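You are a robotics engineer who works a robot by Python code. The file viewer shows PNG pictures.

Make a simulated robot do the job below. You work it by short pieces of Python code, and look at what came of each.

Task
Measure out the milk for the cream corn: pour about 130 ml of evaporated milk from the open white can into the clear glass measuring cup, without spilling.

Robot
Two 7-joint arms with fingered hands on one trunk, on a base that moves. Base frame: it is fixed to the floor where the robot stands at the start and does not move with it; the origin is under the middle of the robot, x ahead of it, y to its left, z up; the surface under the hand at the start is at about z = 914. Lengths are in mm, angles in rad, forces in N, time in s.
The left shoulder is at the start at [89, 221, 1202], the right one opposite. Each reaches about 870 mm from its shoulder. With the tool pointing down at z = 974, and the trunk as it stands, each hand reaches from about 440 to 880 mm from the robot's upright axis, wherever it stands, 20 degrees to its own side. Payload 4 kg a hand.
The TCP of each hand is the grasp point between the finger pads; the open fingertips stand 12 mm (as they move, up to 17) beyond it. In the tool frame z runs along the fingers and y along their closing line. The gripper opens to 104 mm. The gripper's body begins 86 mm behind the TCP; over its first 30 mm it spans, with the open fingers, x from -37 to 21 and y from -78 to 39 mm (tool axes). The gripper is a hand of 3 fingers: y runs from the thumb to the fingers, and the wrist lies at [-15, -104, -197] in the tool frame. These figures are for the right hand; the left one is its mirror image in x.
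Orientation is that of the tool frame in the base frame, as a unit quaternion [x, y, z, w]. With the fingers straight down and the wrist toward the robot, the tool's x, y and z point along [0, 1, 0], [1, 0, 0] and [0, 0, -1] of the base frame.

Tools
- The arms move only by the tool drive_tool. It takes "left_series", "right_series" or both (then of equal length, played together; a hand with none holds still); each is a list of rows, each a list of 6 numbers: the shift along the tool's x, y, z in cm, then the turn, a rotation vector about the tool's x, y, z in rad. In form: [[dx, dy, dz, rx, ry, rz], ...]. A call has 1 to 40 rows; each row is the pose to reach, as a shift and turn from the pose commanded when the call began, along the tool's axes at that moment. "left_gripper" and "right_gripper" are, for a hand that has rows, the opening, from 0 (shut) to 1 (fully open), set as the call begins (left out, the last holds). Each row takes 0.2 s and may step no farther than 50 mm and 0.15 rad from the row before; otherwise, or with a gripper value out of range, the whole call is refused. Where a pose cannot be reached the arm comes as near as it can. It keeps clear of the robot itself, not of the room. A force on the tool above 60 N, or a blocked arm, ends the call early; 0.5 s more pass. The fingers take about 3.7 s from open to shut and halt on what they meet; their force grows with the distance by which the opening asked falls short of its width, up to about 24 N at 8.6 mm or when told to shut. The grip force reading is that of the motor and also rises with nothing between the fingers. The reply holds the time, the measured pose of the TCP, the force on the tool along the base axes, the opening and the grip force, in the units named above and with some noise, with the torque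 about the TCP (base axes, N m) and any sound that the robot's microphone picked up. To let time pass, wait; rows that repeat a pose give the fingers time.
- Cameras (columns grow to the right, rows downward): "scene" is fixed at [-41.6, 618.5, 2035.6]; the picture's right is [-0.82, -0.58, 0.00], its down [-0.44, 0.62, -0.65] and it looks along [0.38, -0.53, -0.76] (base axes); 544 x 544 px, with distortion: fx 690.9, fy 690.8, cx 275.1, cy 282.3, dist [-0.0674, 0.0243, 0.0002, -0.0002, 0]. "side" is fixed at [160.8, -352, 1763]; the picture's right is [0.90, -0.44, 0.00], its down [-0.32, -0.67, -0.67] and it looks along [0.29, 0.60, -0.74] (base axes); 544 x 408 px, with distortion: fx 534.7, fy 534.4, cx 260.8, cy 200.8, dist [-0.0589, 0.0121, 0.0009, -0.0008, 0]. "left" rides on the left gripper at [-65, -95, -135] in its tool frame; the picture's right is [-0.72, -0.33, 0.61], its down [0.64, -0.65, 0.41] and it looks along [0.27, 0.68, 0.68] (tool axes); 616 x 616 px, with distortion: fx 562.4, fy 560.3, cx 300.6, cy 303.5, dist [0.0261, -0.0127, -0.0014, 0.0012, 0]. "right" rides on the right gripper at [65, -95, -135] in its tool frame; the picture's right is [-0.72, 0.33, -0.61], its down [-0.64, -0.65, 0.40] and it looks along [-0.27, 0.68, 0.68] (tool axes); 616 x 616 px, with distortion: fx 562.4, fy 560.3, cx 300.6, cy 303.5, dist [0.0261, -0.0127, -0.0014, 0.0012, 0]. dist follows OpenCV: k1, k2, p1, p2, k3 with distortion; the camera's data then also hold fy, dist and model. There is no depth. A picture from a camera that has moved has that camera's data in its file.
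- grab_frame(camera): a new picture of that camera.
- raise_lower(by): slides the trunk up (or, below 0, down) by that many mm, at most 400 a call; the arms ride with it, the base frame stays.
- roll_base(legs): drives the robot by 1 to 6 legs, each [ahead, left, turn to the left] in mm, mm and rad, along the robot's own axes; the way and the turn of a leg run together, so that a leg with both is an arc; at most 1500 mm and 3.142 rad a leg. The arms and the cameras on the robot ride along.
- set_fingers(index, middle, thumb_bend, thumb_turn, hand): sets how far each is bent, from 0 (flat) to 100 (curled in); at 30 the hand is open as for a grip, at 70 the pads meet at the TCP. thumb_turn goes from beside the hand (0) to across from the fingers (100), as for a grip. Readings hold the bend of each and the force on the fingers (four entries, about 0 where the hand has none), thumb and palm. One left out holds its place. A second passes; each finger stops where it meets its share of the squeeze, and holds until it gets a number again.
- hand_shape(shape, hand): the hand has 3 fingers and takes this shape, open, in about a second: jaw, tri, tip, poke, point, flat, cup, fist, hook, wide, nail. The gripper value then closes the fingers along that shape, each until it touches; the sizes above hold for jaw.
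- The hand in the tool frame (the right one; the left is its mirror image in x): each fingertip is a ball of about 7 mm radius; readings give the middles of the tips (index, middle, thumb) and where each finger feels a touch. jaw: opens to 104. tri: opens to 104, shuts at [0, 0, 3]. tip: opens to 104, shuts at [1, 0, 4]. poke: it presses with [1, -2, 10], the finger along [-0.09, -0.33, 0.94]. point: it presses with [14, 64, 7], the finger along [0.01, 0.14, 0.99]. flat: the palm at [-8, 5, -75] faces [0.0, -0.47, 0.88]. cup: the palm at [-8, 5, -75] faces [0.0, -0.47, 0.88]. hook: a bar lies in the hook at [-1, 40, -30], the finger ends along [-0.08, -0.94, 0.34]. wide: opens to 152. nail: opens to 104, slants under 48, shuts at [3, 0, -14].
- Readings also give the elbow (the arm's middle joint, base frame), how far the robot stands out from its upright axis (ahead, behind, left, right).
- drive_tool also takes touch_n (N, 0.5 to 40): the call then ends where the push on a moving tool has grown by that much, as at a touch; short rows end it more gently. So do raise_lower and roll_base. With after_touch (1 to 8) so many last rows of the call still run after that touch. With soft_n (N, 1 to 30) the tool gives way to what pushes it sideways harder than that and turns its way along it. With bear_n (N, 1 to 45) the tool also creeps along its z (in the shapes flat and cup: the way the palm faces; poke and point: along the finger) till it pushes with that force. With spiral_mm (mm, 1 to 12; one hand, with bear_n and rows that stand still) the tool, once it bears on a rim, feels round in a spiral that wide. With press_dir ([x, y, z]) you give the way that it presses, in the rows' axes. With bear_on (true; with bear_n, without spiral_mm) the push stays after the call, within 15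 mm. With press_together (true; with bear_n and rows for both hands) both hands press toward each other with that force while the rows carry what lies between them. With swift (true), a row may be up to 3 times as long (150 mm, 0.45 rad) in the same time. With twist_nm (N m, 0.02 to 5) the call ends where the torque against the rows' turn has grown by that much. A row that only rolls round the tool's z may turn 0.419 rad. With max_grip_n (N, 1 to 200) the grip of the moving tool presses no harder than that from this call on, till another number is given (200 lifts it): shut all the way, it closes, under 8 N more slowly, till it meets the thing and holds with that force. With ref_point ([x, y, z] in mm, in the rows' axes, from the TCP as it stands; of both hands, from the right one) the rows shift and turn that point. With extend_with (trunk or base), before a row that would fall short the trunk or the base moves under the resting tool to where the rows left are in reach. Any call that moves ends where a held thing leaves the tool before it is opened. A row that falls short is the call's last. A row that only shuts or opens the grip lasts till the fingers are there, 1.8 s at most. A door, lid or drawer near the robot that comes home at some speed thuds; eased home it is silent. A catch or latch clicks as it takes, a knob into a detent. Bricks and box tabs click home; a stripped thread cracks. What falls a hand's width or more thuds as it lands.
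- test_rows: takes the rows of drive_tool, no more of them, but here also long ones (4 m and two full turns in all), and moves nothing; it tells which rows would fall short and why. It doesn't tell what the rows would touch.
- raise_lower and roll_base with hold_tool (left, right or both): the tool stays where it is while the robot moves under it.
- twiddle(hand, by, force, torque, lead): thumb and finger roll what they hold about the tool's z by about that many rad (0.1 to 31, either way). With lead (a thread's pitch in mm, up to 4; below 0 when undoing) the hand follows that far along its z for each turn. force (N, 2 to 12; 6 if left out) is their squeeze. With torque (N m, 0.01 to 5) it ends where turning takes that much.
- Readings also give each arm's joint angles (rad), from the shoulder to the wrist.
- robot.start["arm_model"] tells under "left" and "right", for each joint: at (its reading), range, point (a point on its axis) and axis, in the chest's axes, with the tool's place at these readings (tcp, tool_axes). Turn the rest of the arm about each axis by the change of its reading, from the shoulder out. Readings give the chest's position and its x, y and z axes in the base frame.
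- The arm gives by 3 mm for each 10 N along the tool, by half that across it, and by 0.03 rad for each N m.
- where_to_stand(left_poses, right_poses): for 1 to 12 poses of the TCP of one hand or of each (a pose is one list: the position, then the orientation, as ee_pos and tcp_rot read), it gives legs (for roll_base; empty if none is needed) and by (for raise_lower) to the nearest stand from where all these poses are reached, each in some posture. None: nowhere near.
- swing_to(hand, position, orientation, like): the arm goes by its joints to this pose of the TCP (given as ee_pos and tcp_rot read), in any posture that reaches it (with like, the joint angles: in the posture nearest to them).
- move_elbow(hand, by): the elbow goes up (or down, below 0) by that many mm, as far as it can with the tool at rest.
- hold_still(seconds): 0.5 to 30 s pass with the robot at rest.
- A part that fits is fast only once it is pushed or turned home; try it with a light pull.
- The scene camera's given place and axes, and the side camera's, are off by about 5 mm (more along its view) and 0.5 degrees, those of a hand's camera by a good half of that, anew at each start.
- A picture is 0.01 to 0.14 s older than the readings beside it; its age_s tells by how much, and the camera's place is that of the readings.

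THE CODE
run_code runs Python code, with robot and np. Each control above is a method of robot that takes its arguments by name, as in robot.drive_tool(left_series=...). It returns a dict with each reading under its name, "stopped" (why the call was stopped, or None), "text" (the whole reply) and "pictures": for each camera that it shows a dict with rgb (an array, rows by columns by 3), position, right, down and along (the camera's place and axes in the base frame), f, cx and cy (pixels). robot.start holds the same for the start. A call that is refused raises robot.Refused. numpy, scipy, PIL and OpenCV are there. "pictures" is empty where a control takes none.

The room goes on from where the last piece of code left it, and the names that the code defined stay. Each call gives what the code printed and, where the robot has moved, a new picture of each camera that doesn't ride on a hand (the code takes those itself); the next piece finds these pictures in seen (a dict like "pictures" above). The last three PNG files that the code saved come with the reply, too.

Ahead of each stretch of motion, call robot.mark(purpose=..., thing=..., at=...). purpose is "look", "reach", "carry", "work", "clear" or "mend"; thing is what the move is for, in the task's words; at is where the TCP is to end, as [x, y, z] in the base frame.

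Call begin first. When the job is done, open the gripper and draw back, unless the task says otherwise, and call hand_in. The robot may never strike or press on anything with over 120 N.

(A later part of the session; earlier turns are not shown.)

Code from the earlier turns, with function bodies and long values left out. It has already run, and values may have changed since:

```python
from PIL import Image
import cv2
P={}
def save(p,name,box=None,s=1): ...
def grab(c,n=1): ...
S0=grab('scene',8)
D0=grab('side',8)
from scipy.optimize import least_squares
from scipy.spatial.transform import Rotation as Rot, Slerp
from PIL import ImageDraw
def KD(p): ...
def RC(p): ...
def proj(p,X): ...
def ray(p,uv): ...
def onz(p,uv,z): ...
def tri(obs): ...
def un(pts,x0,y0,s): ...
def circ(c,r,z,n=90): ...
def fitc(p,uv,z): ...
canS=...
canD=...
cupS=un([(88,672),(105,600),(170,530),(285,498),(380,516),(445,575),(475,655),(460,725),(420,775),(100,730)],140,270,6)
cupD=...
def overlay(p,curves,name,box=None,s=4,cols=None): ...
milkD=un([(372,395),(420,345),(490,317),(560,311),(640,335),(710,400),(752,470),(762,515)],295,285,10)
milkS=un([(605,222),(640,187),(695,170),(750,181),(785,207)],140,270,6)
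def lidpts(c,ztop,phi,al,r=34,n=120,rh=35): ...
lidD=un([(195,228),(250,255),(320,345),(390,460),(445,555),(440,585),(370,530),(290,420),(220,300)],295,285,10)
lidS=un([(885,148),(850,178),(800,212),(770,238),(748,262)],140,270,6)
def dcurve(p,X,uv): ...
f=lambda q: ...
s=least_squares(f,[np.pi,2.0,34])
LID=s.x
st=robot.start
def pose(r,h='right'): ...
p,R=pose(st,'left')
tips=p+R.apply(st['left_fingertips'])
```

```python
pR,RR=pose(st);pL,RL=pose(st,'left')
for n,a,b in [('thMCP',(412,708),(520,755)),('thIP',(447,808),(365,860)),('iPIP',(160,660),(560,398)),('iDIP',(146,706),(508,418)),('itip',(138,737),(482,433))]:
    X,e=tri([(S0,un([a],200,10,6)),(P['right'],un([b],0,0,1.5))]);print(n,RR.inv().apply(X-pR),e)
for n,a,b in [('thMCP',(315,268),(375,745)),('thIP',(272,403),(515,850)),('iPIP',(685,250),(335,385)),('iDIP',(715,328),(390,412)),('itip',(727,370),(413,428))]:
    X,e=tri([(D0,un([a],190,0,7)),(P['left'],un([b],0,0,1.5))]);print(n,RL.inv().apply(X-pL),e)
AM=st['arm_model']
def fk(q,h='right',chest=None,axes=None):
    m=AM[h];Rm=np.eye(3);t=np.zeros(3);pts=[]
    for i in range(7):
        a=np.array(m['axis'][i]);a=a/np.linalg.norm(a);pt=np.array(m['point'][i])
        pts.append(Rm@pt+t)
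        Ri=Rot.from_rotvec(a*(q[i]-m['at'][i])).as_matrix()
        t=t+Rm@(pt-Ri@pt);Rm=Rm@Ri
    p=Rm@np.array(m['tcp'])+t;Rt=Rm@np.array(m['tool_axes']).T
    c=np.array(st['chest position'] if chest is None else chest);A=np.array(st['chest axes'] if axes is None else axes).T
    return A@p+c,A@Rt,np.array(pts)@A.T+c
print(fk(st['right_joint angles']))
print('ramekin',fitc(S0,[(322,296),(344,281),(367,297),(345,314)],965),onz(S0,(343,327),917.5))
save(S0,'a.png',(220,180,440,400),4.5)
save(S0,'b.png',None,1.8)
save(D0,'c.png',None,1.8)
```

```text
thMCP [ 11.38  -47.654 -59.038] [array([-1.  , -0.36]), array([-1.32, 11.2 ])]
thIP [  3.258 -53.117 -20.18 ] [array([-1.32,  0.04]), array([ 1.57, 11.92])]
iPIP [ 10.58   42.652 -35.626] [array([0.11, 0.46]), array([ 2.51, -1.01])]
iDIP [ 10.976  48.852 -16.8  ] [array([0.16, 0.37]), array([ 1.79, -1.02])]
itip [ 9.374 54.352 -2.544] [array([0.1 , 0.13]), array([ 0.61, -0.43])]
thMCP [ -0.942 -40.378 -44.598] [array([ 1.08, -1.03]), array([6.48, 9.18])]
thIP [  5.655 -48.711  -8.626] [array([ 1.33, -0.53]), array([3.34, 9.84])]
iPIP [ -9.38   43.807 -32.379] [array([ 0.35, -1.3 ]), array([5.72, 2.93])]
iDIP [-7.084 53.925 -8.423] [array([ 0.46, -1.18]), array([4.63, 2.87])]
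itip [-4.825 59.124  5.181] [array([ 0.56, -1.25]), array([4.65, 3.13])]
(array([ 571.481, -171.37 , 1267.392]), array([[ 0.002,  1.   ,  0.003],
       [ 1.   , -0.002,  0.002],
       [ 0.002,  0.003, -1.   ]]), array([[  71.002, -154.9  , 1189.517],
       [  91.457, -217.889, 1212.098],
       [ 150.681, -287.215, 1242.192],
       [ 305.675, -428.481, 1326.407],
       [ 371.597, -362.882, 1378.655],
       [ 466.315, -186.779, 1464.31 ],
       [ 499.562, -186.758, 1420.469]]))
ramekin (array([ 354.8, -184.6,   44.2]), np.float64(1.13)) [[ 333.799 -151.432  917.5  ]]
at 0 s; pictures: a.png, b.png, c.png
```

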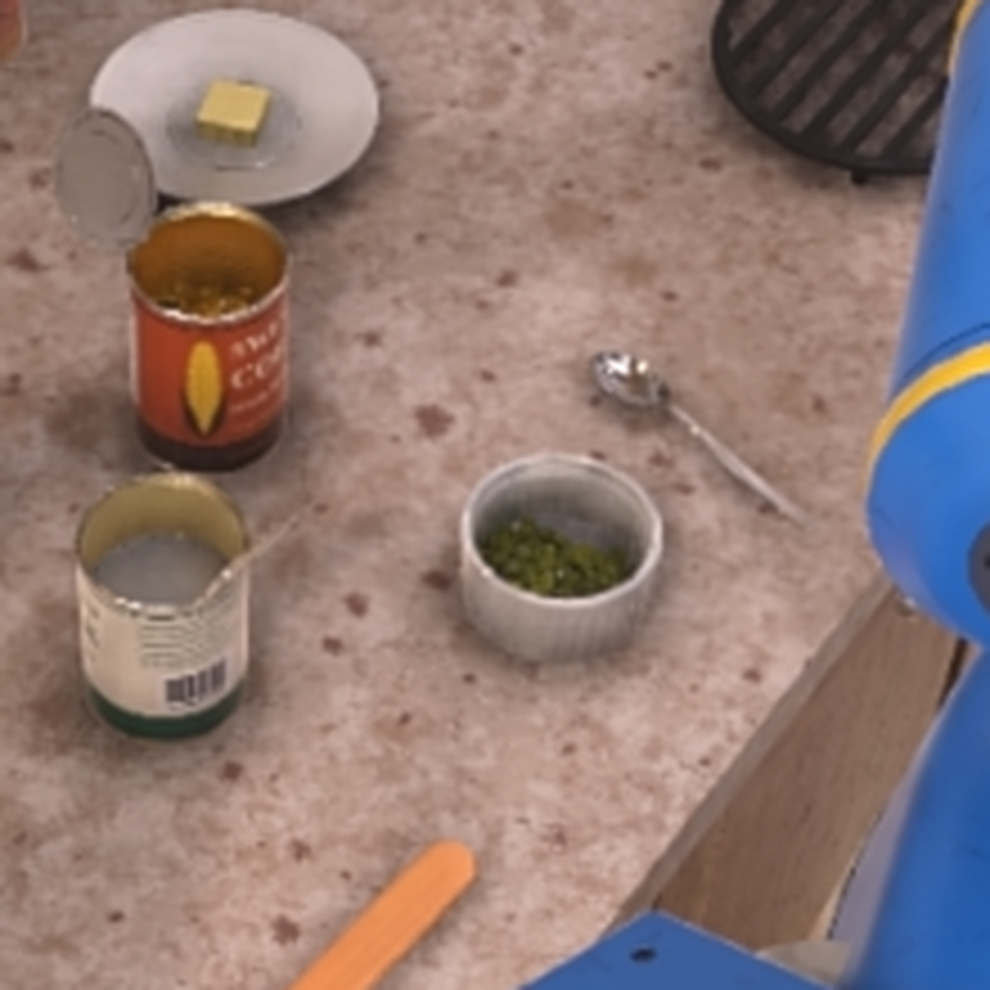

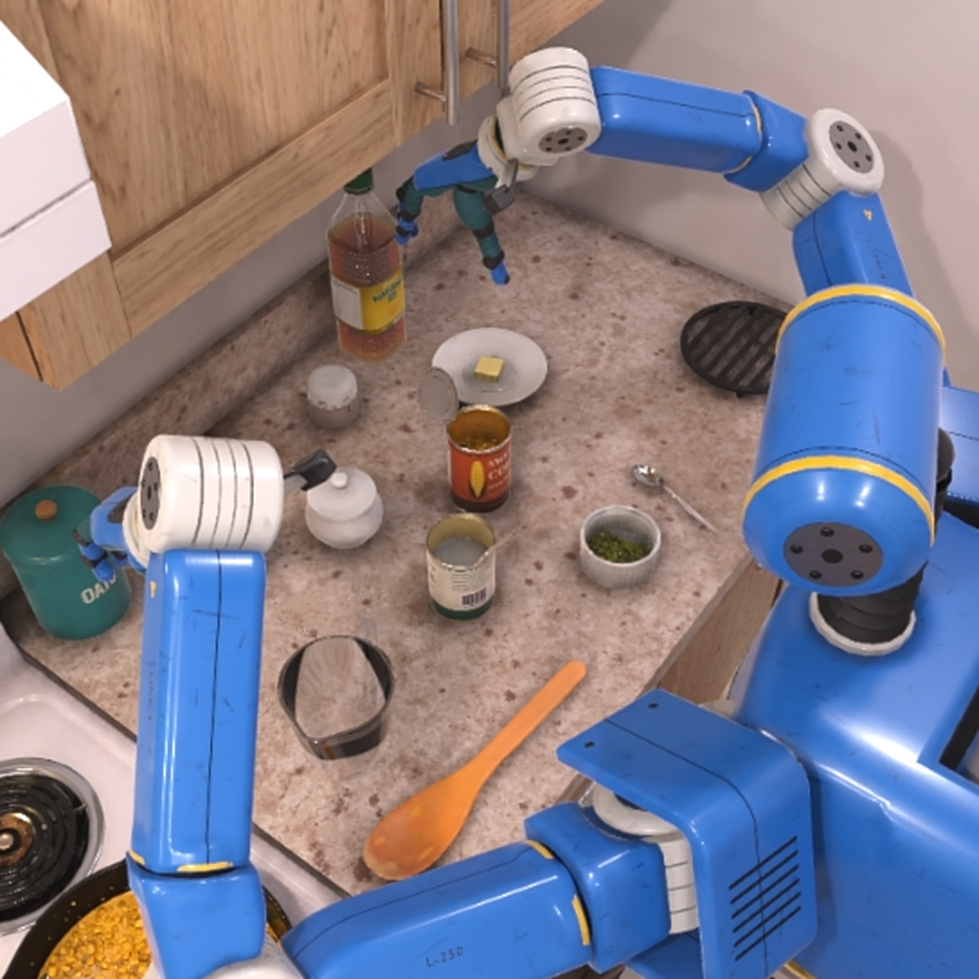

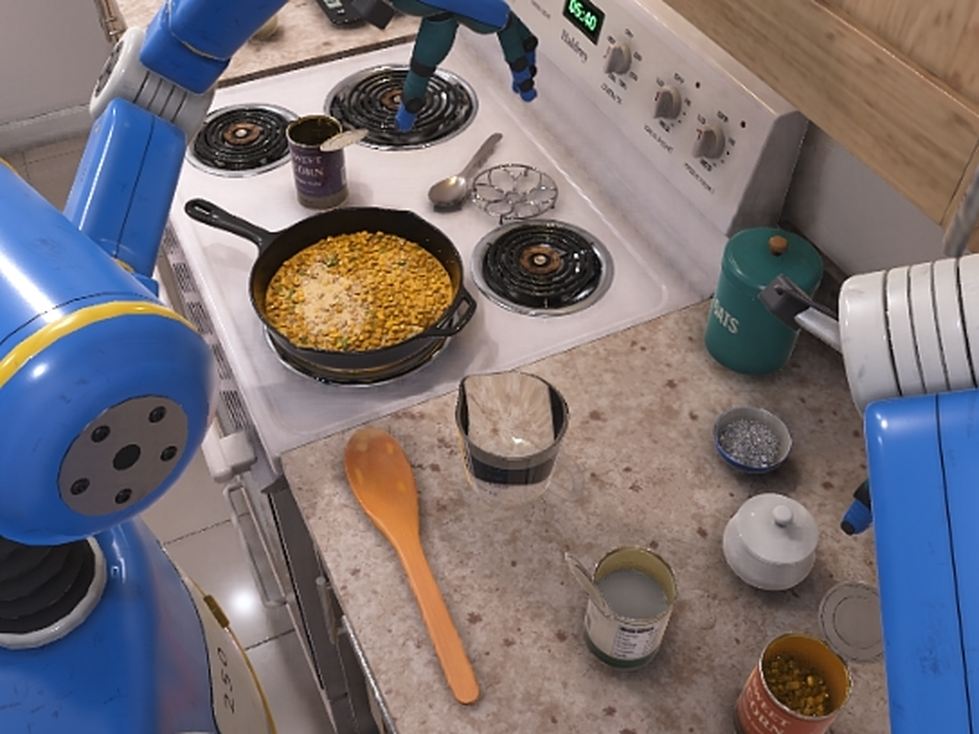

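```python
def Rg(psi,pit):
    psi,pit=np.radians([psi,pit])
    z=np.array([np.cos(psi)*np.cos(pit),np.sin(psi)*np.cos(pit),-np.sin(pit)]);y=np.array([np.sin(psi),-np.cos(psi),0])
    return Rot.from_matrix(np.c_[np.cross(y,z),y,z])
def ik(q0,p,R,chest=None):
    q=np.array(q0,float);lo,hi=np.array(AM['right']['range']).T
    for it in range(60):
        a,b,_=fk(q,chest=chest);e=np.r_[(p-a)/300,(R*Rot.from_matrix(b).inv()).as_rotvec()]
        if np.linalg.norm(e)<1e-4:break
        J=np.zeros((6,7))
        for i in range(7):
            d=q.copy();d[i]+=1e-4;a2,b2,_=fk(d,chest=chest);J[:,i]=np.r_[(a2-a)/300,Rot.from_matrix(b2@b.T).as_rotvec()]/1e-4
        q=np.clip(q+J.T@np.linalg.solve(J@J.T+1e-4*np.eye(6),e),lo,hi)
    return q,np.linalg.norm(e)
def rows_from(p0,R0,poses):
    return [np.r_[R0.inv().apply(p-p0)/10,(R0.inv()*R).as_rotvec()].tolist() for p,R in poses]
def ease(n): 
    t=np.arange(1,n+1)/n;return t*t*(3-2*t)
def bez(ps,t):
    ps=[np.array(p,float) for p in ps]
    while len(ps)>1: ps=[a+(b-a)*t for a,b in zip(ps[:-1],ps[1:])]
    return ps[0]
CAN=np.array([470.,-43.5]);CUP=np.array([462.,170.6]);ZT=914.
for psi,pit in [(30,25),(45,25),(55,25)]:
    G=Rg(psi,pit);pg=np.r_[CAN,ZT+46]+G.apply([0,0,5]);pre=pg-G.apply([0,0,95])+[0,0,15]
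    sl=Slerp([0,1],Rot.concatenate([RR,G]))
    path=[(bez([pR,pR+[-110,10,-40],pre+[-25,-25,70],pre],t),sl(t)) for t in ease(20)]
    path+= [(pre+(pg-pre)*t,G) for t in ease(5)]
    q=st['right_joint angles'];print(psi,pit)
    for i,(p,R) in enumerate(path):
        q,e=ik(q,p,R)
        if i%4==0: print(i,p.round(),q.round(2),round(e,3),fk(q)[2][3].round(),fk(q)[2][5].round())
    G2=Rg(75,93);p2=np.array([445,100,1060.]);sl=Slerp([0,1],Rot.concatenate([G,G2]))
    path2=[(bez([pg,pg+[0,0,100],p2],t),sl(t)) for t in ease(15)]
    for i,(p,R) in enumerate(path2):
        q,e=ik(q,p,R)
        if i%4==2: print(i,p.round(),q.round(2),round(e,3),fk(q)[2][3].round(),fk(q)[2][5].round())
    print(robot.test_rows(right_series=rows_from(pR,RR,path+path2))['text'])
```

```text
30 25
0 [ 570. -171. 1264.] [ 1.7   1.2  -0.98  1.78  1.45 -1.62  0.97] 0.0 [ 305. -430. 1325.] [ 464. -186. 1461.]
4 [ 522. -163. 1239.] [ 1.62  1.36 -0.92  2.09  1.43 -1.54  1.33] 0.0 [ 268. -466. 1315.] [ 397. -192. 1423.]
8 [ 451. -141. 1172.] [ 1.4   1.48 -0.81  2.51  1.19 -1.5   2.05] 0.118 [ 235. -495. 1288.] [ 309. -186. 1334.]
12 [ 403. -110. 1085.] [ 0.75  1.01 -0.78  2.51  0.29 -2.01  2.4 ] 0.595 [ 275. -459. 1087.] [ 328. -152. 1166.]
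16 [ 396.  -89. 1027.] [-0.26  0.17 -0.84  2.51 -0.87 -1.45  1.73] 0.387 [   6. -255.  876.] [ 209.  -72. 1045.]
20 [ 407.  -80. 1007.] [-0.67 -0.22 -0.82  2.51 -0.92 -0.93  1.55] 0.177 [ -90. -119.  928.] [ 200.  -64. 1054.]
24 [474. -41. 958.] [-0.52 -0.36 -0.67  2.3  -0.94 -0.81  1.63] 0.0 [-38. -88. 918.] [ 261.  -43. 1028.]
2 [474. -40. 978.] [-0.42 -0.38 -0.67  2.36 -0.85 -1.    1.39] 0.0 [-13. -85. 911.] [ 267.  -49. 1064.]
6 [ 468.  -13. 1028.] [ 0.09 -0.4  -0.62  2.37 -0.81 -1.68  0.92] 0.0 [119. -83. 905.] [ 295.  -30. 1168.]
10 [ 454.   55. 1056.] [ 0.54 -0.4  -0.54  2.07 -0.85 -2.01  0.59] 0.208 [225. -71. 949.] [ 341.   49. 1224.]
14 [ 445.  100. 1060.] [ 0.71 -0.4  -0.5   1.85 -0.87 -2.01  0.46] 0.41 [257. -63. 975.] [ 375.   95. 1229.]
right hand would fall short: row 9, 10, 11, 12, 13, 14, 15, 16, 17, 18, 19, 20, 21, 22, 23, 24, 25, 26, 27, 28, 29, 30, 31, 32, 33 (row 9: joint 4 at its end (1 is at the shoulder); short by 15.0 mm and 0.052 rad; another posture of the arm reaches the last pose; with extend_with the robot looks for a place from which the rows are in reach)
right fingertips at the last pose, as now bent (base frame): [[503.0, 90.0, 1059.0], [499.0, 74.0, 1058.0], [388.0, 115.0, 1060.0]]
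45 25
0 [ 570. -171. 1264.] [ 1.7   1.2  -0.98  1.78  1.46 -1.62  0.96] 0.0 [ 305. -430. 1325.] [ 465. -186. 1461.]
4 [ 523. -165. 1239.] [ 1.6   1.36 -0.91  2.07  1.47 -1.51  1.27] 0.0 [ 267. -468. 1313.] [ 403. -199. 1425.]
8 [ 456. -147. 1172.] [ 1.37  1.59 -0.82  2.51  1.27 -1.3   1.89] 0.045 [ 202. -509. 1293.] [ 313. -209. 1331.]
12 [ 413. -124. 1085.] [ 0.29  1.02 -0.25  2.51  0.46 -1.68  2.02] 0.657 [ 174. -488. 1033.] [ 330. -239. 1165.]
16 [ 409. -106. 1027.] [-0.46  0.02 -0.46  2.51 -0.24 -1.19  1.25] 0.568 [ -50. -212.  890.] [ 236. -146. 1023.]
20 [ 419.  -95. 1007.] [-0.71 -0.4  -0.51  2.51 -0.12 -0.94  0.83] 0.341 [-76. -73. 944.] [ 228. -126. 1032.]
24 [473. -40. 958.] [-0.52 -0.4  -0.5   2.38 -0.31 -0.79  1.04] 0.0 [-34. -80. 921.] [ 268.  -97. 1028.]
2 [473. -39. 978.] [-0.4  -0.4  -0.51  2.43 -0.39 -1.02  0.98] 0.0 [ -5. -83. 910.] [ 276.  -97. 1066.]
6 [ 467.  -12. 1028.] [ 0.12 -0.4  -0.51  2.41 -0.62 -1.72  0.79] 0.0 [128. -85. 906.] [ 303.  -57. 1173.]
10 [ 454.   55. 1056.] [ 0.55 -0.4  -0.51  2.08 -0.8  -2.01  0.56] 0.214 [227. -71. 950.] [ 344.   42. 1227.]
14 [ 445.  100. 1060.] [ 0.71 -0.4  -0.5   1.85 -0.87 -2.01  0.46] 0.41 [257. -63. 975.] [ 375.   95. 1229.]
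right hand would fall short: row 10, 11, 12, 13, 14, 15, 16, 17, 18, 19, 20, 21, 22, 23, 24, 25, 26, 27, 28, 29, 30, 31, 32, 33 (row 10: joint 4 at its end (1 is at the shoulder); short by 26.0 mm and 0.105 rad; another posture of the arm reaches the last pose; with extend_with the robot looks for a place from which the rows are in reach)
right fingertips at the last pose, as now bent (base frame): [[503.0, 90.0, 1059.0], [499.0, 74.0, 1058.0], [388.0, 115.0, 1060.0]]
55 25
0 [ 570. -171. 1264.] [ 1.7   1.2  -0.98  1.78  1.46 -1.62  0.96] 0.0 [ 305. -430. 1325.] [ 465. -186. 1461.]
4 [ 524. -165. 1239.] [ 1.6   1.37 -0.9   2.05  1.49 -1.5   1.24] 0.0 [ 266. -469. 1311.] [ 407. -203. 1426.]
8 [ 460. -151. 1172.] [ 1.36  1.64 -0.84  2.5   1.33 -1.18  1.76] 0.0 [ 188. -513. 1295.] [ 319. -222. 1330.]
12 [ 422. -131. 1085.] [ 0.23  1.38 -0.14  2.51  0.67 -1.24  2.12] 0.546 [ 140. -535. 1135.] [ 325. -279. 1195.]
16 [ 420. -115. 1027.] [-0.23  0.58 -0.27  2.51  0.11 -1.18  1.68] 0.504 [  24. -394.  920.] [ 273. -230. 1040.]
20 [ 428. -103. 1007.] [-0.35  0.16 -0.28  2.51  0.08 -1.08  1.31] 0.322 [ -18. -263.  882.] [ 259. -193. 1030.]
24 [473. -40. 958.] [-0.29 -0.03 -0.42  2.41 -0.12 -0.93  1.27] 0.0 [   7. -202.  875.] [ 281. -132. 1028.]
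2 [472. -38. 978.] [-0.17 -0.04 -0.43  2.46 -0.15 -1.18  1.2 ] 0.0 [  44. -198.  870.] [ 288. -127. 1067.]
6 [ 467.  -11. 1028.] [ 0.29 -0.15 -0.47  2.43 -0.33 -1.87  0.98] 0.0 [ 184. -159.  894.] [ 311.  -73. 1176.]
10 [ 454.   55. 1056.] [ 0.56 -0.4  -0.5   2.09 -0.77 -2.01  0.54] 0.22 [229. -71. 951.] [ 346.   37. 1230.]
14 [ 445.  100. 1060.] [ 0.71 -0.4  -0.5   1.85 -0.87 -2.01  0.46] 0.41 [257. -63. 975.] [ 375.   95. 1229.]
right hand would fall short: row 10, 11, 12, 13, 14, 15, 16, 17, 18, 19, 20, 21, 22, 23, 24, 25, 26, 27, 28, 29, 30, 31, 32 (row 10: joint 4 at its end (1 is at the shoulder); short by 15.0 mm and 0.052 rad; another posture of the arm reaches the last pose; with extend_with the robot looks for a place from which the rows are in reach)
right fingertips at the last pose, as now bent (base frame): [[503.0, 90.0, 1059.0], [499.0, 74.0, 1058.0], [388.0, 115.0, 1060.0]]
at 0 s; pictures: scene, side
```

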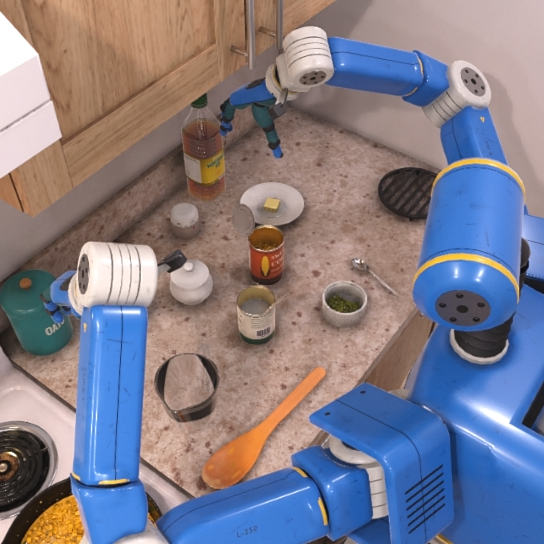

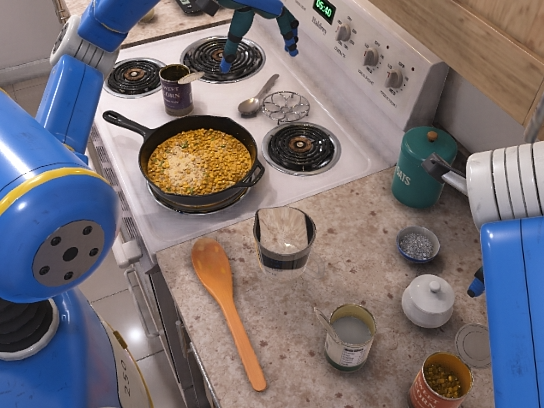

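```python
def ony(p,uv,y):
    d=ray(p,uv);return p['position']+d*((y-p['position'][1])/d[:,1])[:,None]
def onx(p,uv,x):
    d=ray(p,uv);return p['position']+d*((x-p['position'][0])/d[:,0])[:,None]
print('stove edge',onz(D0,[(157,252),(392,167)],917.5),onz(S0,[(195,497),(5,352)],917.5))
for y in [290,310,330]:
    print(y,'hood',ony(S0,[(61,138),(52,100),(38,52),(0,177)],y),'cab corner',ony(S0,[(33,216)],y))
print(tri([(S0,np.array([[33,216.]])),(D0,np.array([[524,126.]]))]))
for psi in [30,45,60]:
    G=Rg(psi,25);pg=np.r_[CAN,ZT+46]+G.apply([0,0,5]);pre=pg-G.apply([0,0,95])+[0,0,15]
    print(psi,robot.where_to_stand(right_poses=[[*pre,*G.as_quat()],[*pg,*G.as_quat()],[445,100,1060,*Rg(75,93).as_quat()]])['text'])
```

```text
stove edge [[248.646 297.049 917.5  ]
 [802.092 293.216 917.5  ]] [[348.69  301.239 917.5  ]
 [847.717 288.914 917.5  ]]
290 hood [[ 450.479  290.    1614.986]
 [ 447.789  290.    1660.582]
 [ 448.825  290.    1710.779]
 [ 598.873  290.    1492.146]] cab corner [[ 555.197  290.    1450.753]]
310 hood [[ 420.52   310.    1640.594]
 [ 417.993  310.    1683.414]
 [ 418.966  310.    1730.555]
 [ 559.88   310.    1525.233]] cab corner [[ 518.863  310.    1486.36 ]]
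330 hood [[ 390.561  330.    1666.202]
 [ 388.198  330.    1706.246]
 [ 389.108  330.    1750.331]
 [ 520.886  330.    1558.32 ]] cab corner [[ 482.528  330.    1521.968]]
(array([ 899.479,  104.498, 1134.039]), [array([-4.34, -6.65]), array([-6.75,  5.64])])
30 legs: []
by: 100.0
45 legs: []
by: 100.0
60 legs: []
by: 100.0
at 0 s; pictures: scene, side
```

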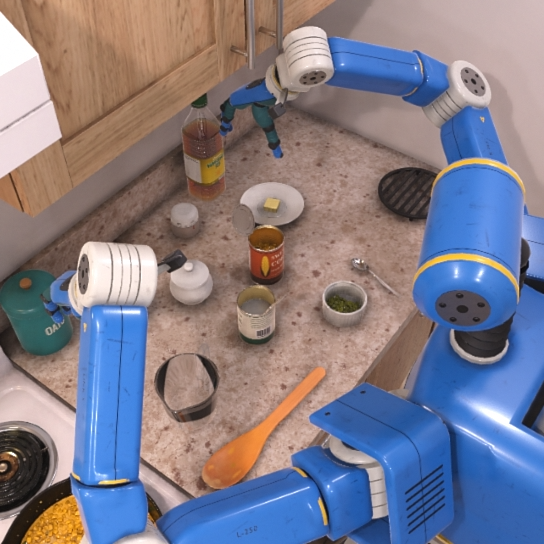

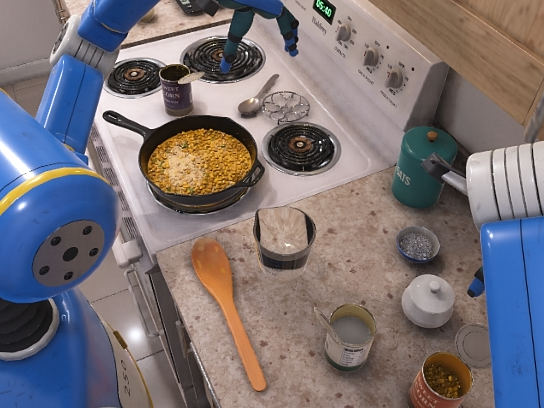

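```python
print('counter right end',onz(S0,[(293,109),(430,166)],917.5), onz(P['right'],un([(757,812),(750,920)],0,0,1.5),914))
print('backsplash foot',onz(P['right'],un([(0,175),(400,510)],0,0,1.5),914))
for x in [890,910]:
    print('wall corner',onx(P['right'],un([(922,812),(886,922)],0,0,1.5),x), 'splash top',onx(P['right'],un([(860,795)],0,0,1.5),x))
save(P['right'],'a.png',(456,456,616,616),5)
def simulate(off,psi,pit,beta,verbose=True):
    off=np.r_[off,0.];ch=np.array(st['chest position'])+off;p0=pR+off
    G=Rg(psi,pit);pg=np.r_[CAN,ZT+46]+G.apply([0,0,5]);pre=pg-G.apply([0,0,85])+[0,0,15]
    sl=Slerp([0,1],Rot.concatenate([RR,G]))
    path=[(bez([p0,pre+[-15,-15,70],pre],t),sl(t)) for t in ease(20)]
    path+= [(pre+(pg-pre)*t,G) for t in ease(5)]
    G2=Rg(beta,pit+68);b=np.radians(beta);p2=np.r_[CUP-80*np.array([np.cos(b),np.sin(b)]),1055];sl=Slerp([0,1],Rot.concatenate([G,G2]))
    path+=[(bez([pg,pg+[0,0,100],p2],t),sl(t)) for t in ease(16)]
    q=st['right_joint angles'];Q=[]
    for i,(p,R) in enumerate(path):
        q,e=ik(q,p,R,ch);Q.append(q)
        if verbose and i%4==0: print(i,p.round(),q.round(2),round(e,3),fk(q,chest=ch)[2][3].round(),fk(q,chest=ch)[2][5].round())
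    return Q,path,ch
for off,psi in [((-170,-80),45),((-170,-80),35),((-200,-70),45)]:
    print(off,psi);Q,path,ch=simulate(off,psi,25,75)
```

```text
counter right end [[ 837.614 -711.3    917.5  ]
 [ 419.961 -710.702  917.5  ]] [[ 885.371 -721.744  914.   ]
 [ 790.724 -723.571  914.   ]]
backsplash foot [[ 885.267   76.728  914.   ]
 [ 886.517 -279.213  914.   ]]
wall corner [[ 890.    -757.866 1044.031]
 [ 890.    -933.003  906.63 ]] splash top [[ 890.    -724.085 1011.719]]
wall corner [[ 910.    -789.693 1026.706]
 [ 910.    -973.359  882.614]] splash top [[ 910.    -754.267  992.82 ]]
(-170, -80) 45
0 [ 402. -249. 1262.] [ 1.7   1.2  -0.98  1.77  1.45 -1.62  0.97] 0.0 [ 137. -508. 1325.] [ 297. -264. 1459.]
4 [ 403. -210. 1210.] [ 1.59  1.2  -0.99  1.95  1.33 -1.48  1.29] 0.0 [ 141. -516. 1299.] [ 282. -244. 1395.]
8 [ 406. -154. 1128.] [ 1.4   1.13 -1.05  2.16  0.95 -1.34  1.88] 0.0 [ 156. -516. 1246.] [ 256. -212. 1283.]
12 [ 411. -113. 1057.] [ 1.17  0.96 -1.13  2.23  0.41 -1.37  2.41] 0.0 [ 172. -497. 1164.] [ 230. -181. 1171.]
16 [ 417.  -97. 1018.] [ 1.    0.82 -1.18  2.19  0.03 -1.42  2.71] 0.0 [ 169. -476. 1097.] [ 217. -158. 1097.]
20 [ 424.  -89. 1004.] [ 0.96  0.76 -1.2   2.13 -0.07 -1.42  2.79] 0.0 [ 168. -463. 1077.] [ 220. -146. 1073.]
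24 [473. -40. 958.] [ 0.98  0.57 -1.25  1.82 -0.13 -1.3   2.82] 0.0 [ 186. -407. 1055.] [ 268.  -97. 1027.]
28 [472. -37. 987.] [ 1.11  0.61 -1.23  1.86  0.13 -1.35  2.6 ] 0.0 [ 205. -407. 1096.] [ 280.  -95. 1084.]
32 [ 465.   -7. 1032.] [ 1.39  0.54 -1.21  1.73  0.6  -1.47  2.16] 0.0 [ 235. -361. 1174.] [ 306.  -48. 1185.]
36 [ 450.   55. 1053.] [ 1.63  0.27 -1.23  1.33  0.91 -1.6   1.73] 0.0 [ 240. -254. 1226.] [ 331.   54. 1242.]
40 [ 441.   93. 1055.] [ 1.73  0.06 -1.25  1.01  1.   -1.63  1.5 ] 0.0 [ 220. -182. 1238.] [ 339.  116. 1253.]
(-170, -80) 35
0 [ 402. -249. 1262.] [ 1.7   1.2  -0.98  1.78  1.45 -1.62  0.97] 0.0 [ 137. -508. 1325.] [ 297. -264. 1459.]
4 [ 400. -207. 1210.] [ 1.6   1.19 -1.    1.97  1.31 -1.49  1.34] 0.0 [ 142. -514. 1301.] [ 277. -238. 1394.]
8 [ 400. -147. 1128.] [ 1.44  1.09 -1.08  2.19  0.89 -1.44  1.99] 0.0 [ 166. -504. 1250.] [ 243. -193. 1280.]
12 [ 404. -104. 1057.] [ 1.24  0.87 -1.21  2.24  0.37 -1.58  2.54] 0.0 [ 193. -468. 1169.] [ 214. -147. 1168.]
16 [ 409.  -87. 1018.] [ 1.11  0.71 -1.29  2.16  0.04 -1.69  2.85] 0.0 [ 196. -435. 1106.] [ 201. -114. 1096.]
20 [ 417.  -80. 1004.] [ 1.07  0.65 -1.31  2.09 -0.05 -1.7   2.93] 0.0 [ 196. -422. 1089.] [ 206. -101. 1073.]
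24 [474. -41. 958.] [ 1.08  0.49 -1.35  1.77 -0.08 -1.53  2.96] 0.0 [ 205. -375. 1072.] [ 262.  -62. 1027.]
28 [473. -38. 987.] [ 1.19  0.54 -1.31  1.82  0.14 -1.52  2.73] 0.0 [ 218. -381. 1110.] [ 273.  -65. 1082.]
32 [ 466.   -7. 1032.] [ 1.43  0.51 -1.25  1.71  0.59 -1.54  2.25] 0.0 [ 238. -347. 1183.] [ 301.  -32. 1181.]
36 [ 451.   55. 1053.] [ 1.64  0.26 -1.25  1.32  0.91 -1.6   1.76] 0.0 [ 239. -250. 1230.] [ 329.   58. 1241.]
40 [ 441.   93. 1055.] [ 1.74  0.07 -1.26  1.01  1.01 -1.62  1.5 ] 0.0 [ 220. -183. 1241.] [ 339.  116. 1253.]
(-200, -70) 45
0 [ 372. -239. 1262.] [ 1.7   1.2  -0.98  1.77  1.45 -1.61  0.96] 0.0 [ 107. -498. 1325.] [ 267. -255. 1459.]
4 [ 381. -203. 1210.] [ 1.59  1.19 -1.    1.92  1.33 -1.47  1.27] 0.0 [ 112. -505. 1298.] [ 261. -237. 1395.]
8 [ 396. -150. 1128.] [ 1.39  1.12 -1.05  2.1   0.95 -1.3   1.82] 0.0 [ 127. -505. 1243.] [ 246. -209. 1283.]
12 [ 409. -112. 1057.] [ 1.16  0.97 -1.11  2.15  0.43 -1.29  2.35] 0.0 [ 140. -489. 1162.] [ 228. -180. 1171.]
16 [ 417.  -97. 1018.] [ 0.98  0.83 -1.14  2.11  0.05 -1.33  2.66] 0.0 [ 136. -469. 1095.] [ 216. -158. 1097.]
20 [ 424.  -89. 1004.] [ 0.94  0.77 -1.15  2.05 -0.05 -1.33  2.74] 0.0 [ 135. -456. 1075.] [ 220. -146. 1073.]
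24 [473. -40. 958.] [ 0.97  0.57 -1.2   1.73 -0.12 -1.21  2.78] 0.0 [ 155. -397. 1054.] [ 268.  -97. 1027.]
28 [472. -37. 987.] [ 1.1   0.61 -1.19  1.77  0.14 -1.26  2.55] 0.0 [ 174. -398. 1096.] [ 280.  -95. 1084.]
32 [ 465.   -7. 1032.] [ 1.38  0.55 -1.2   1.64  0.61 -1.39  2.1 ] 0.0 [ 205. -352. 1175.] [ 306.  -48. 1185.]
36 [ 450.   55. 1053.] [ 1.63  0.27 -1.23  1.23  0.91 -1.53  1.65] 0.0 [ 209. -243. 1226.] [ 331.   54. 1242.]
40 [ 441.   93. 1055.] [ 1.74  0.05 -1.25  0.88  0.99 -1.56  1.41] 0.0 [ 188. -168. 1238.] [ 339.  116. 1253.]
at 0 s; pictures: a.png
```

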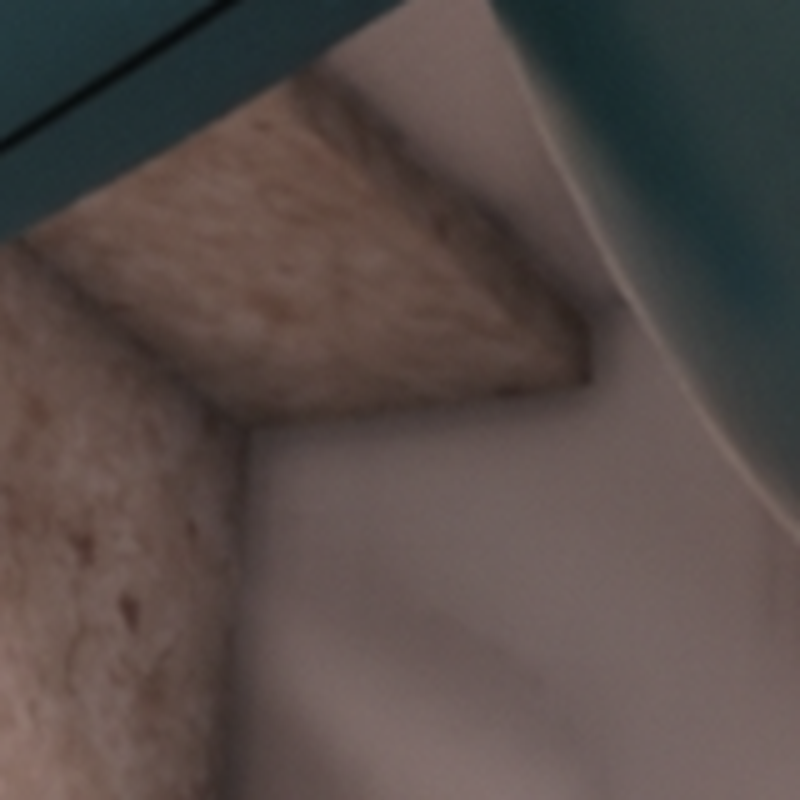

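```python
def segd(a,b,c,d):
    t=np.linspace(0,1,60)[:,None];A=a+(b-a)*t;B=c+(d-c)*t
    return np.linalg.norm(A[:,None]-B[None],axis=2).min()
def occl(cam,X,q,h,ch):
    p,Rt,pts=fk(q,h,ch)
    return [int(segd(cam,X,a,b)-r) for a,b,r in [(pts[1],pts[3],55),(pts[3],pts[5],58),(pts[5],p+Rt@[0,0,-70],35)]]
for off in [(-170,-80),(-180,-100),(-200,-90)]:
  for beta in [60,75,90]:
    Q,path,ch=simulate(off,48,30,beta,False)
    o=np.r_[off,0.]
    L=dict(P['left']);L['position']=L['position']+o
    print(off,beta,'grasp',Q[24].round(2),'pour',Q[-1].round(2))
    for n,X in [('cup',np.r_[CUP,950]),('can',np.r_[CAN,1000])]:
        print('  ',n,'scene/left arm',occl(S0['position'],X,st['left_joint angles'],'left',ch),'side/right arm',occl(D0['position'],X,Q[-1] if n=='cup' else Q[24],'right',ch),'leftcam',proj(L,X).round(),occl(L['position'],X,Q[-1],'right',ch))
    pl,Rl,ptl=fk(st['left_joint angles'],'left',ch);pr,Rr,ptr=fk(Q[-1],'right',ch)
    lt=pl+np.array(st['left_fingertips'])@Rl.T
    print('   wrist',ptr[5].round(),'to left tips',np.linalg.norm(lt-ptr[5],axis=1).round(),'rcam to left tips',np.linalg.norm(lt-(pr+Rr@[65,-95,-135]),axis=1).round(),'wrist to lcam',np.linalg.norm(L['position']-ptr[5]).round())
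```

```text
(-170, -80) 60 grasp [ 1.02  0.6  -1.25  1.83 -0.01 -1.28  2.72] pour [ 1.8  -0.15 -1.22  0.68  0.99 -1.8   1.57]
   cup scene/left arm [187, 49, 71] side/right arm [113, 41, 12] leftcam [[534. 342.]] [249, -29, -4]
   can scene/left arm [260, -18, -26] side/right arm [313, 106, 17] leftcam [[755. 123.]] [181, -38, 49]
   wrist [ 338.  164. 1252.] to left tips [ 73.  86. 117.] rcam to left tips [112. 111. 174.] wrist to lcam 212.0
(-170, -80) 75 grasp [ 1.02  0.6  -1.25  1.83 -0.01 -1.28  2.72] pour [ 1.77 -0.   -1.27  0.89  1.02 -1.65  1.41]
   cup scene/left arm [187, 49, 71] side/right arm [110, 12, 18] leftcam [[534. 342.]] [281, -8, 14]
   can scene/left arm [260, -18, -26] side/right arm [313, 106, 17] leftcam [[755. 123.]] [202, -56, 23]
   wrist [ 344.  132. 1252.] to left tips [ 98. 114. 141.] rcam to left tips [113. 116. 169.] wrist to lcam 217.0
(-170, -80) 90 grasp [ 1.02  0.6  -1.25  1.83 -0.01 -1.28  2.72] pour [ 1.77  0.09 -1.33  0.97  1.07 -1.47  1.22]
   cup scene/left arm [187, 49, 71] side/right arm [115, -11, 29] leftcam [[534. 342.]] [305, 21, 44]
   can scene/left arm [260, -18, -26] side/right arm [313, 106, 17] leftcam [[755. 123.]] [222, -36, 10]
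   wrist [ 357.  103. 1252.] to left tips [124. 140. 171.] rcam to left tips [120. 126. 172.] wrist to lcam 232.0
(-180, -100) 60 grasp [ 1.05  0.54 -1.26  1.76 -0.   -1.27  2.73] pour [ 1.94 -0.4  -1.25  0.09  1.06 -1.62  1.33]
   cup scene/left arm [190, 70, 88] side/right arm [168, 67, 13] leftcam [[508. 348.]] [220, -22, 12]
   can scene/left arm [257, 1, -28] side/right arm [312, 106, 17] leftcam [[718. 137.]] [181, -30, 55]
   wrist [ 347.  152. 1260.] to left tips [ 58.  72. 127.] rcam to left tips [110. 108. 187.] wrist to lcam 218.0
(-180, -100) 75 grasp [ 1.05  0.54 -1.26  1.76 -0.   -1.27  2.73] pour [ 1.81 -0.12 -1.27  0.66  1.02 -1.6   1.33]
   cup scene/left arm [190, 70, 88] side/right arm [126, 26, 18] leftcam [[508. 348.]] [258, -11, 11]
   can scene/left arm [257, 1, -28] side/right arm [312, 106, 17] leftcam [[718. 137.]] [193, -52, 37]
   wrist [ 344.  132. 1252.] to left tips [ 79.  94. 136.] rcam to left tips [112. 112. 174.] wrist to lcam 222.0
(-180, -100) 90 grasp [ 1.05  0.54 -1.26  1.76 -0.   -1.27  2.73] pour [ 1.79 -0.01 -1.32  0.78  1.08 -1.43  1.14]
   cup scene/left arm [190, 70, 88] side/right arm [124, -1, 29] leftcam [[508. 348.]] [283, 16, 39]
   can scene/left arm [257, 1, -28] side/right arm [312, 106, 17] leftcam [[718. 137.]] [211, -39, 22]
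   wrist [ 357.  103. 1252.] to left tips [105. 121. 164.] rcam to left tips [114. 118. 174.] wrist to lcam 234.0
(-200, -90) 60 grasp [ 1.04  0.55 -1.22  1.7   0.01 -1.21  2.69] pour [ 1.87 -0.32 -1.18  0.26  0.95 -1.66  1.37]
   cup scene/left arm [209, 79, 80] side/right arm [167, 72, 4] leftcam [[505. 326.]] [228, -24, 5]
   can scene/left arm [274, 10, -11] side/right arm [319, 106, 17] leftcam [[708. 116.]] [182, -29, 55]
   wrist [ 332.  158. 1250.] to left tips [ 67.  80. 136.] rcam to left tips [121. 120. 196.] wrist to lcam 229.0
(-200, -90) 75 grasp [ 1.04  0.55 -1.22  1.7   0.01 -1.21  2.69] pour [ 1.82 -0.14 -1.26  0.55  1.02 -1.55  1.26]
   cup scene/left arm [209, 79, 80] side/right arm [140, 37, 18] leftcam [[505. 326.]] [254, 0, 23]
   can scene/left arm [274, 10, -11] side/right arm [319, 106, 17] leftcam [[708. 116.]] [192, -54, 38]
   wrist [ 344.  132. 1252.] to left tips [ 88. 103. 157.] rcam to left tips [117. 119. 191.] wrist to lcam 235.0
(-200, -90) 90 grasp [ 1.04  0.55 -1.22  1.7   0.01 -1.21  2.69] pour [ 1.79 -0.03 -1.32  0.69  1.08 -1.39  1.07]
   cup scene/left arm [209, 79, 80] side/right arm [134, 7, 29] leftcam [[505. 326.]] [279, 27, 50]
   can scene/left arm [274, 10, -11] side/right arm [319, 106, 17] leftcam [[708. 116.]] [209, -34, 27]
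   wrist [ 357.  103. 1252.] to left tips [117. 132. 185.] rcam to left tips [121. 126. 192.] wrist to lcam 249.0
at 0 s; pictures: none, as the robot has not moved
```

```python
S0=grab('scene',16);D0=grab('side',16)
robot.mark(purpose='reach',thing='open white can of evaporated milk',at=[402,-246,1265])
r=robot.roll_base(legs=[[-170,-75,0]])
print(r['text'])
L1=grab('left',6);R1=grab('right',6)
save(L1,'l.png',s=1.5);save(R1,'r.png',s=1.5)
```

```text
t: 2.2
left_ee_pos: [307.4, 232.0, 1289.5]
left_tcp_rot: [0.708, 0.706, 0.0, -0.002]
left_contact_force: [0.3, 0.2, 0.6]
left_wrist_torque: [-0.04, 0.0, -0.01]
left_gripper_width: 103.5
left_gripper_force: 0.0
left_shape: jaw
left_bend: [30.0, 30.0, 30.0, 97.0]
left_finger forces: [0.1, 0.0, 0.1, 0.1, 0.0, 0.0]
left_fingertips: [[-5.7, 57.5, 2.6], [11.0, 58.7, 3.9], [-0.3, -59.7, 2.5]]
left_joint angles: [1.182, 1.417, -0.211, 1.929, 1.518, -1.901, 0.73]
left_elbow: [62.0, 427.6, 1259.4]
right_ee_pos: [402.1, -247.7, 1264.2]
right_tcp_rot: [0.709, 0.706, -0.001, -0.001]
right_contact_force: [0.1, -0.2, 0.5]
right_wrist_torque: [0.0, 0.0, 0.03]
right_gripper_width: 103.8
right_gripper_force: 0.0
right_shape: jaw
right_bend: [30.0, 30.0, 30.0, 97.0]
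right_finger forces: [0.0, 0.1, 0.0, 0.0, 0.0, 0.0]
right_fingertips: [[6.1, 57.4, 3.0], [-10.6, 58.1, 4.0], [0.0, -58.6, 1.4]]
right_joint angles: [1.71, 1.197, -0.977, 1.765, 1.456, -1.623, 0.948]
right_elbow: [131.0, -502.4, 1326.2]
trunk travel left (down, up): [-604.0, 336.0]
robot x, y, heading: [-173.7, -74.1, 0.003]
stands out: [651.0, 333.0, 579.0, 499.0]
chest position: [-168.2, -74.1, 1188.6]
chest axes: [[1.0, -0.0018, -0.0033], [0.0018, 1.0, -0.0002], [0.0033, 0.0002, 1.0]]
at 2 s; pictures: scene, side, l.png, r.png
```

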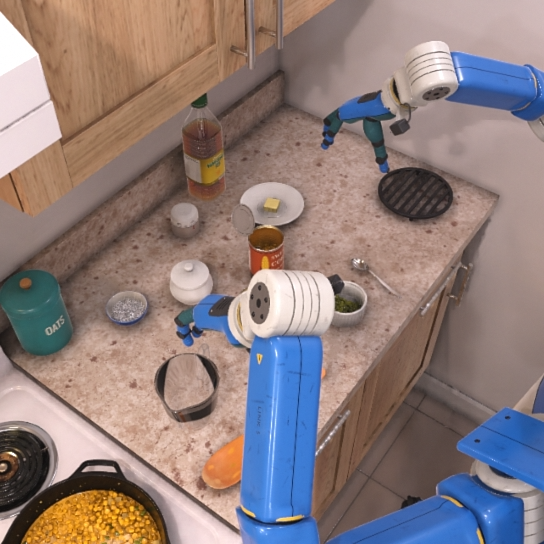

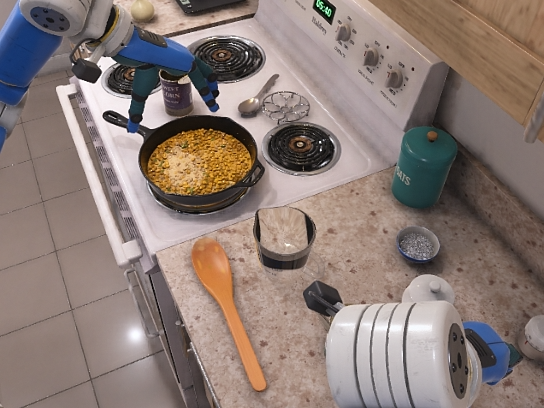

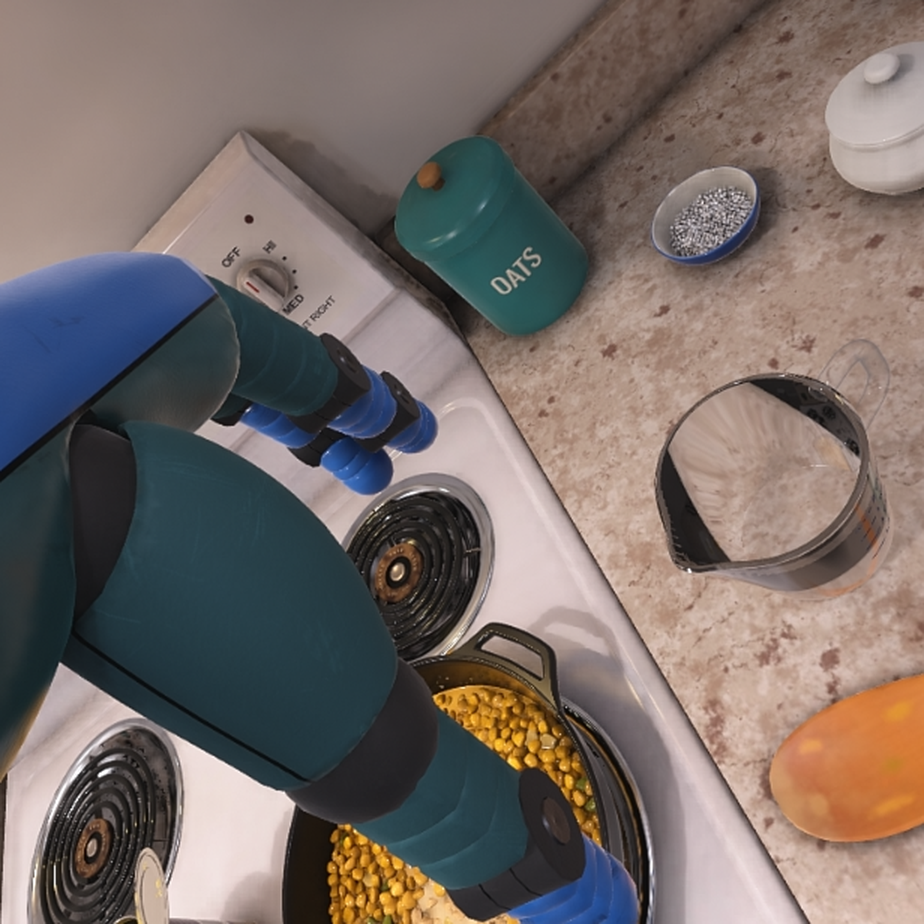

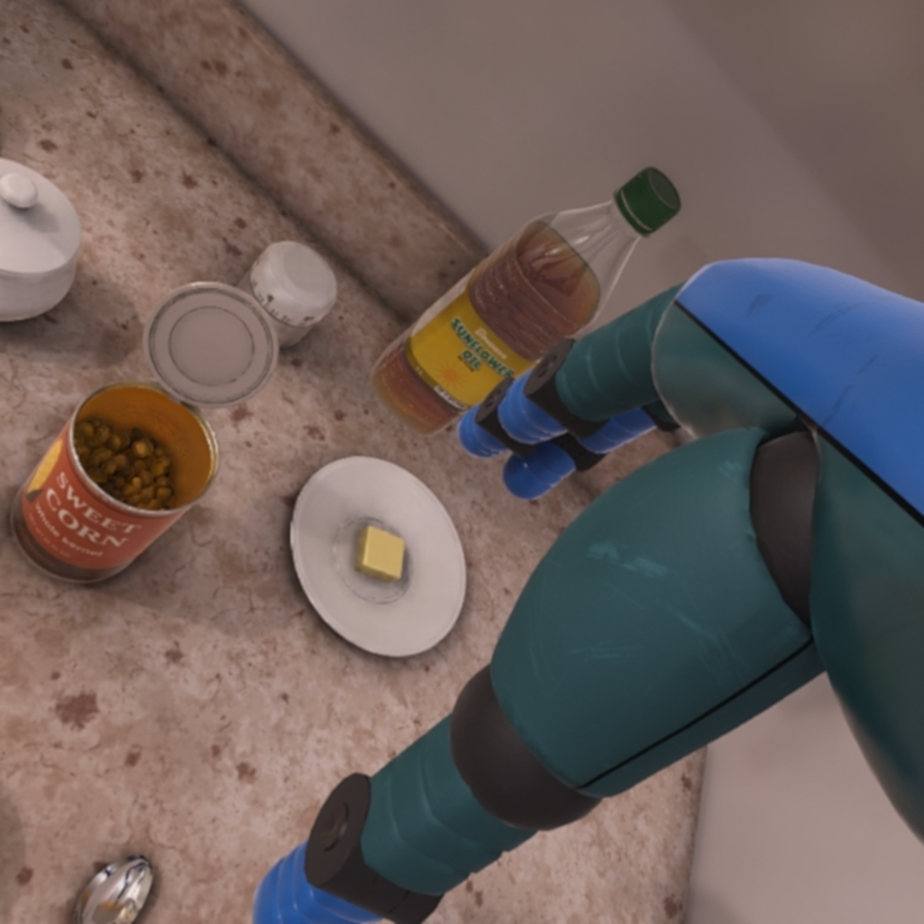

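```python
L1=grab('left',16)
save(L1,'a.png',(420,215,616,415),5)
cur=r
PSI,PIT=50,27
G=Rg(PSI,PIT);pg=np.r_[CAN,ZT+46]+G.apply([0,0,5]);pre=pg-G.apply([0,0,80])+[0,0,15]
p0,R0=pose(cur)
sl=Slerp([0,1],Rot.concatenate([R0,G]))
path=[(bez([p0,pre+[-18,-22,65],pre],t),sl(t)) for t in ease(16)]
def chk(p0,R0,poses):
    ps=[(p0,R0)]+list(poses)
    return max(np.linalg.norm(b[0]-a[0]) for a,b in zip(ps[:-1],ps[1:])).round(1),round(max((b[1]*a[1].inv()).magnitude() for a,b in zip(ps[:-1],ps[1:])),3)
print(pre,chk(p0,R0,path))
G2=Rg(88,PIT+70);p2=np.r_[CUP-80*np.array([0.035,1]),1055];sl2=Slerp([0,1],Rot.concatenate([G,G2]))
rest=[(pre+(pg-pre)*t,G) for t in ease(5)]+[(bez([pg,pg+[0,0,100],p2],t),sl2(t)) for t in ease(16)]
print(robot.test_rows(right_series=rows_from(p0,R0,path+rest))['text'])
```

```text
[ 427.045  -94.691 1009.049] (np.float64(31.4), 0.12)
every row is in reach
right fingertips at the last pose, as now bent (base frame): [[515.0, 96.0, 1054.0], [516.0, 79.0, 1055.0], [398.0, 94.0, 1055.0]]
at 2 s; pictures: scene, side, a.png
```

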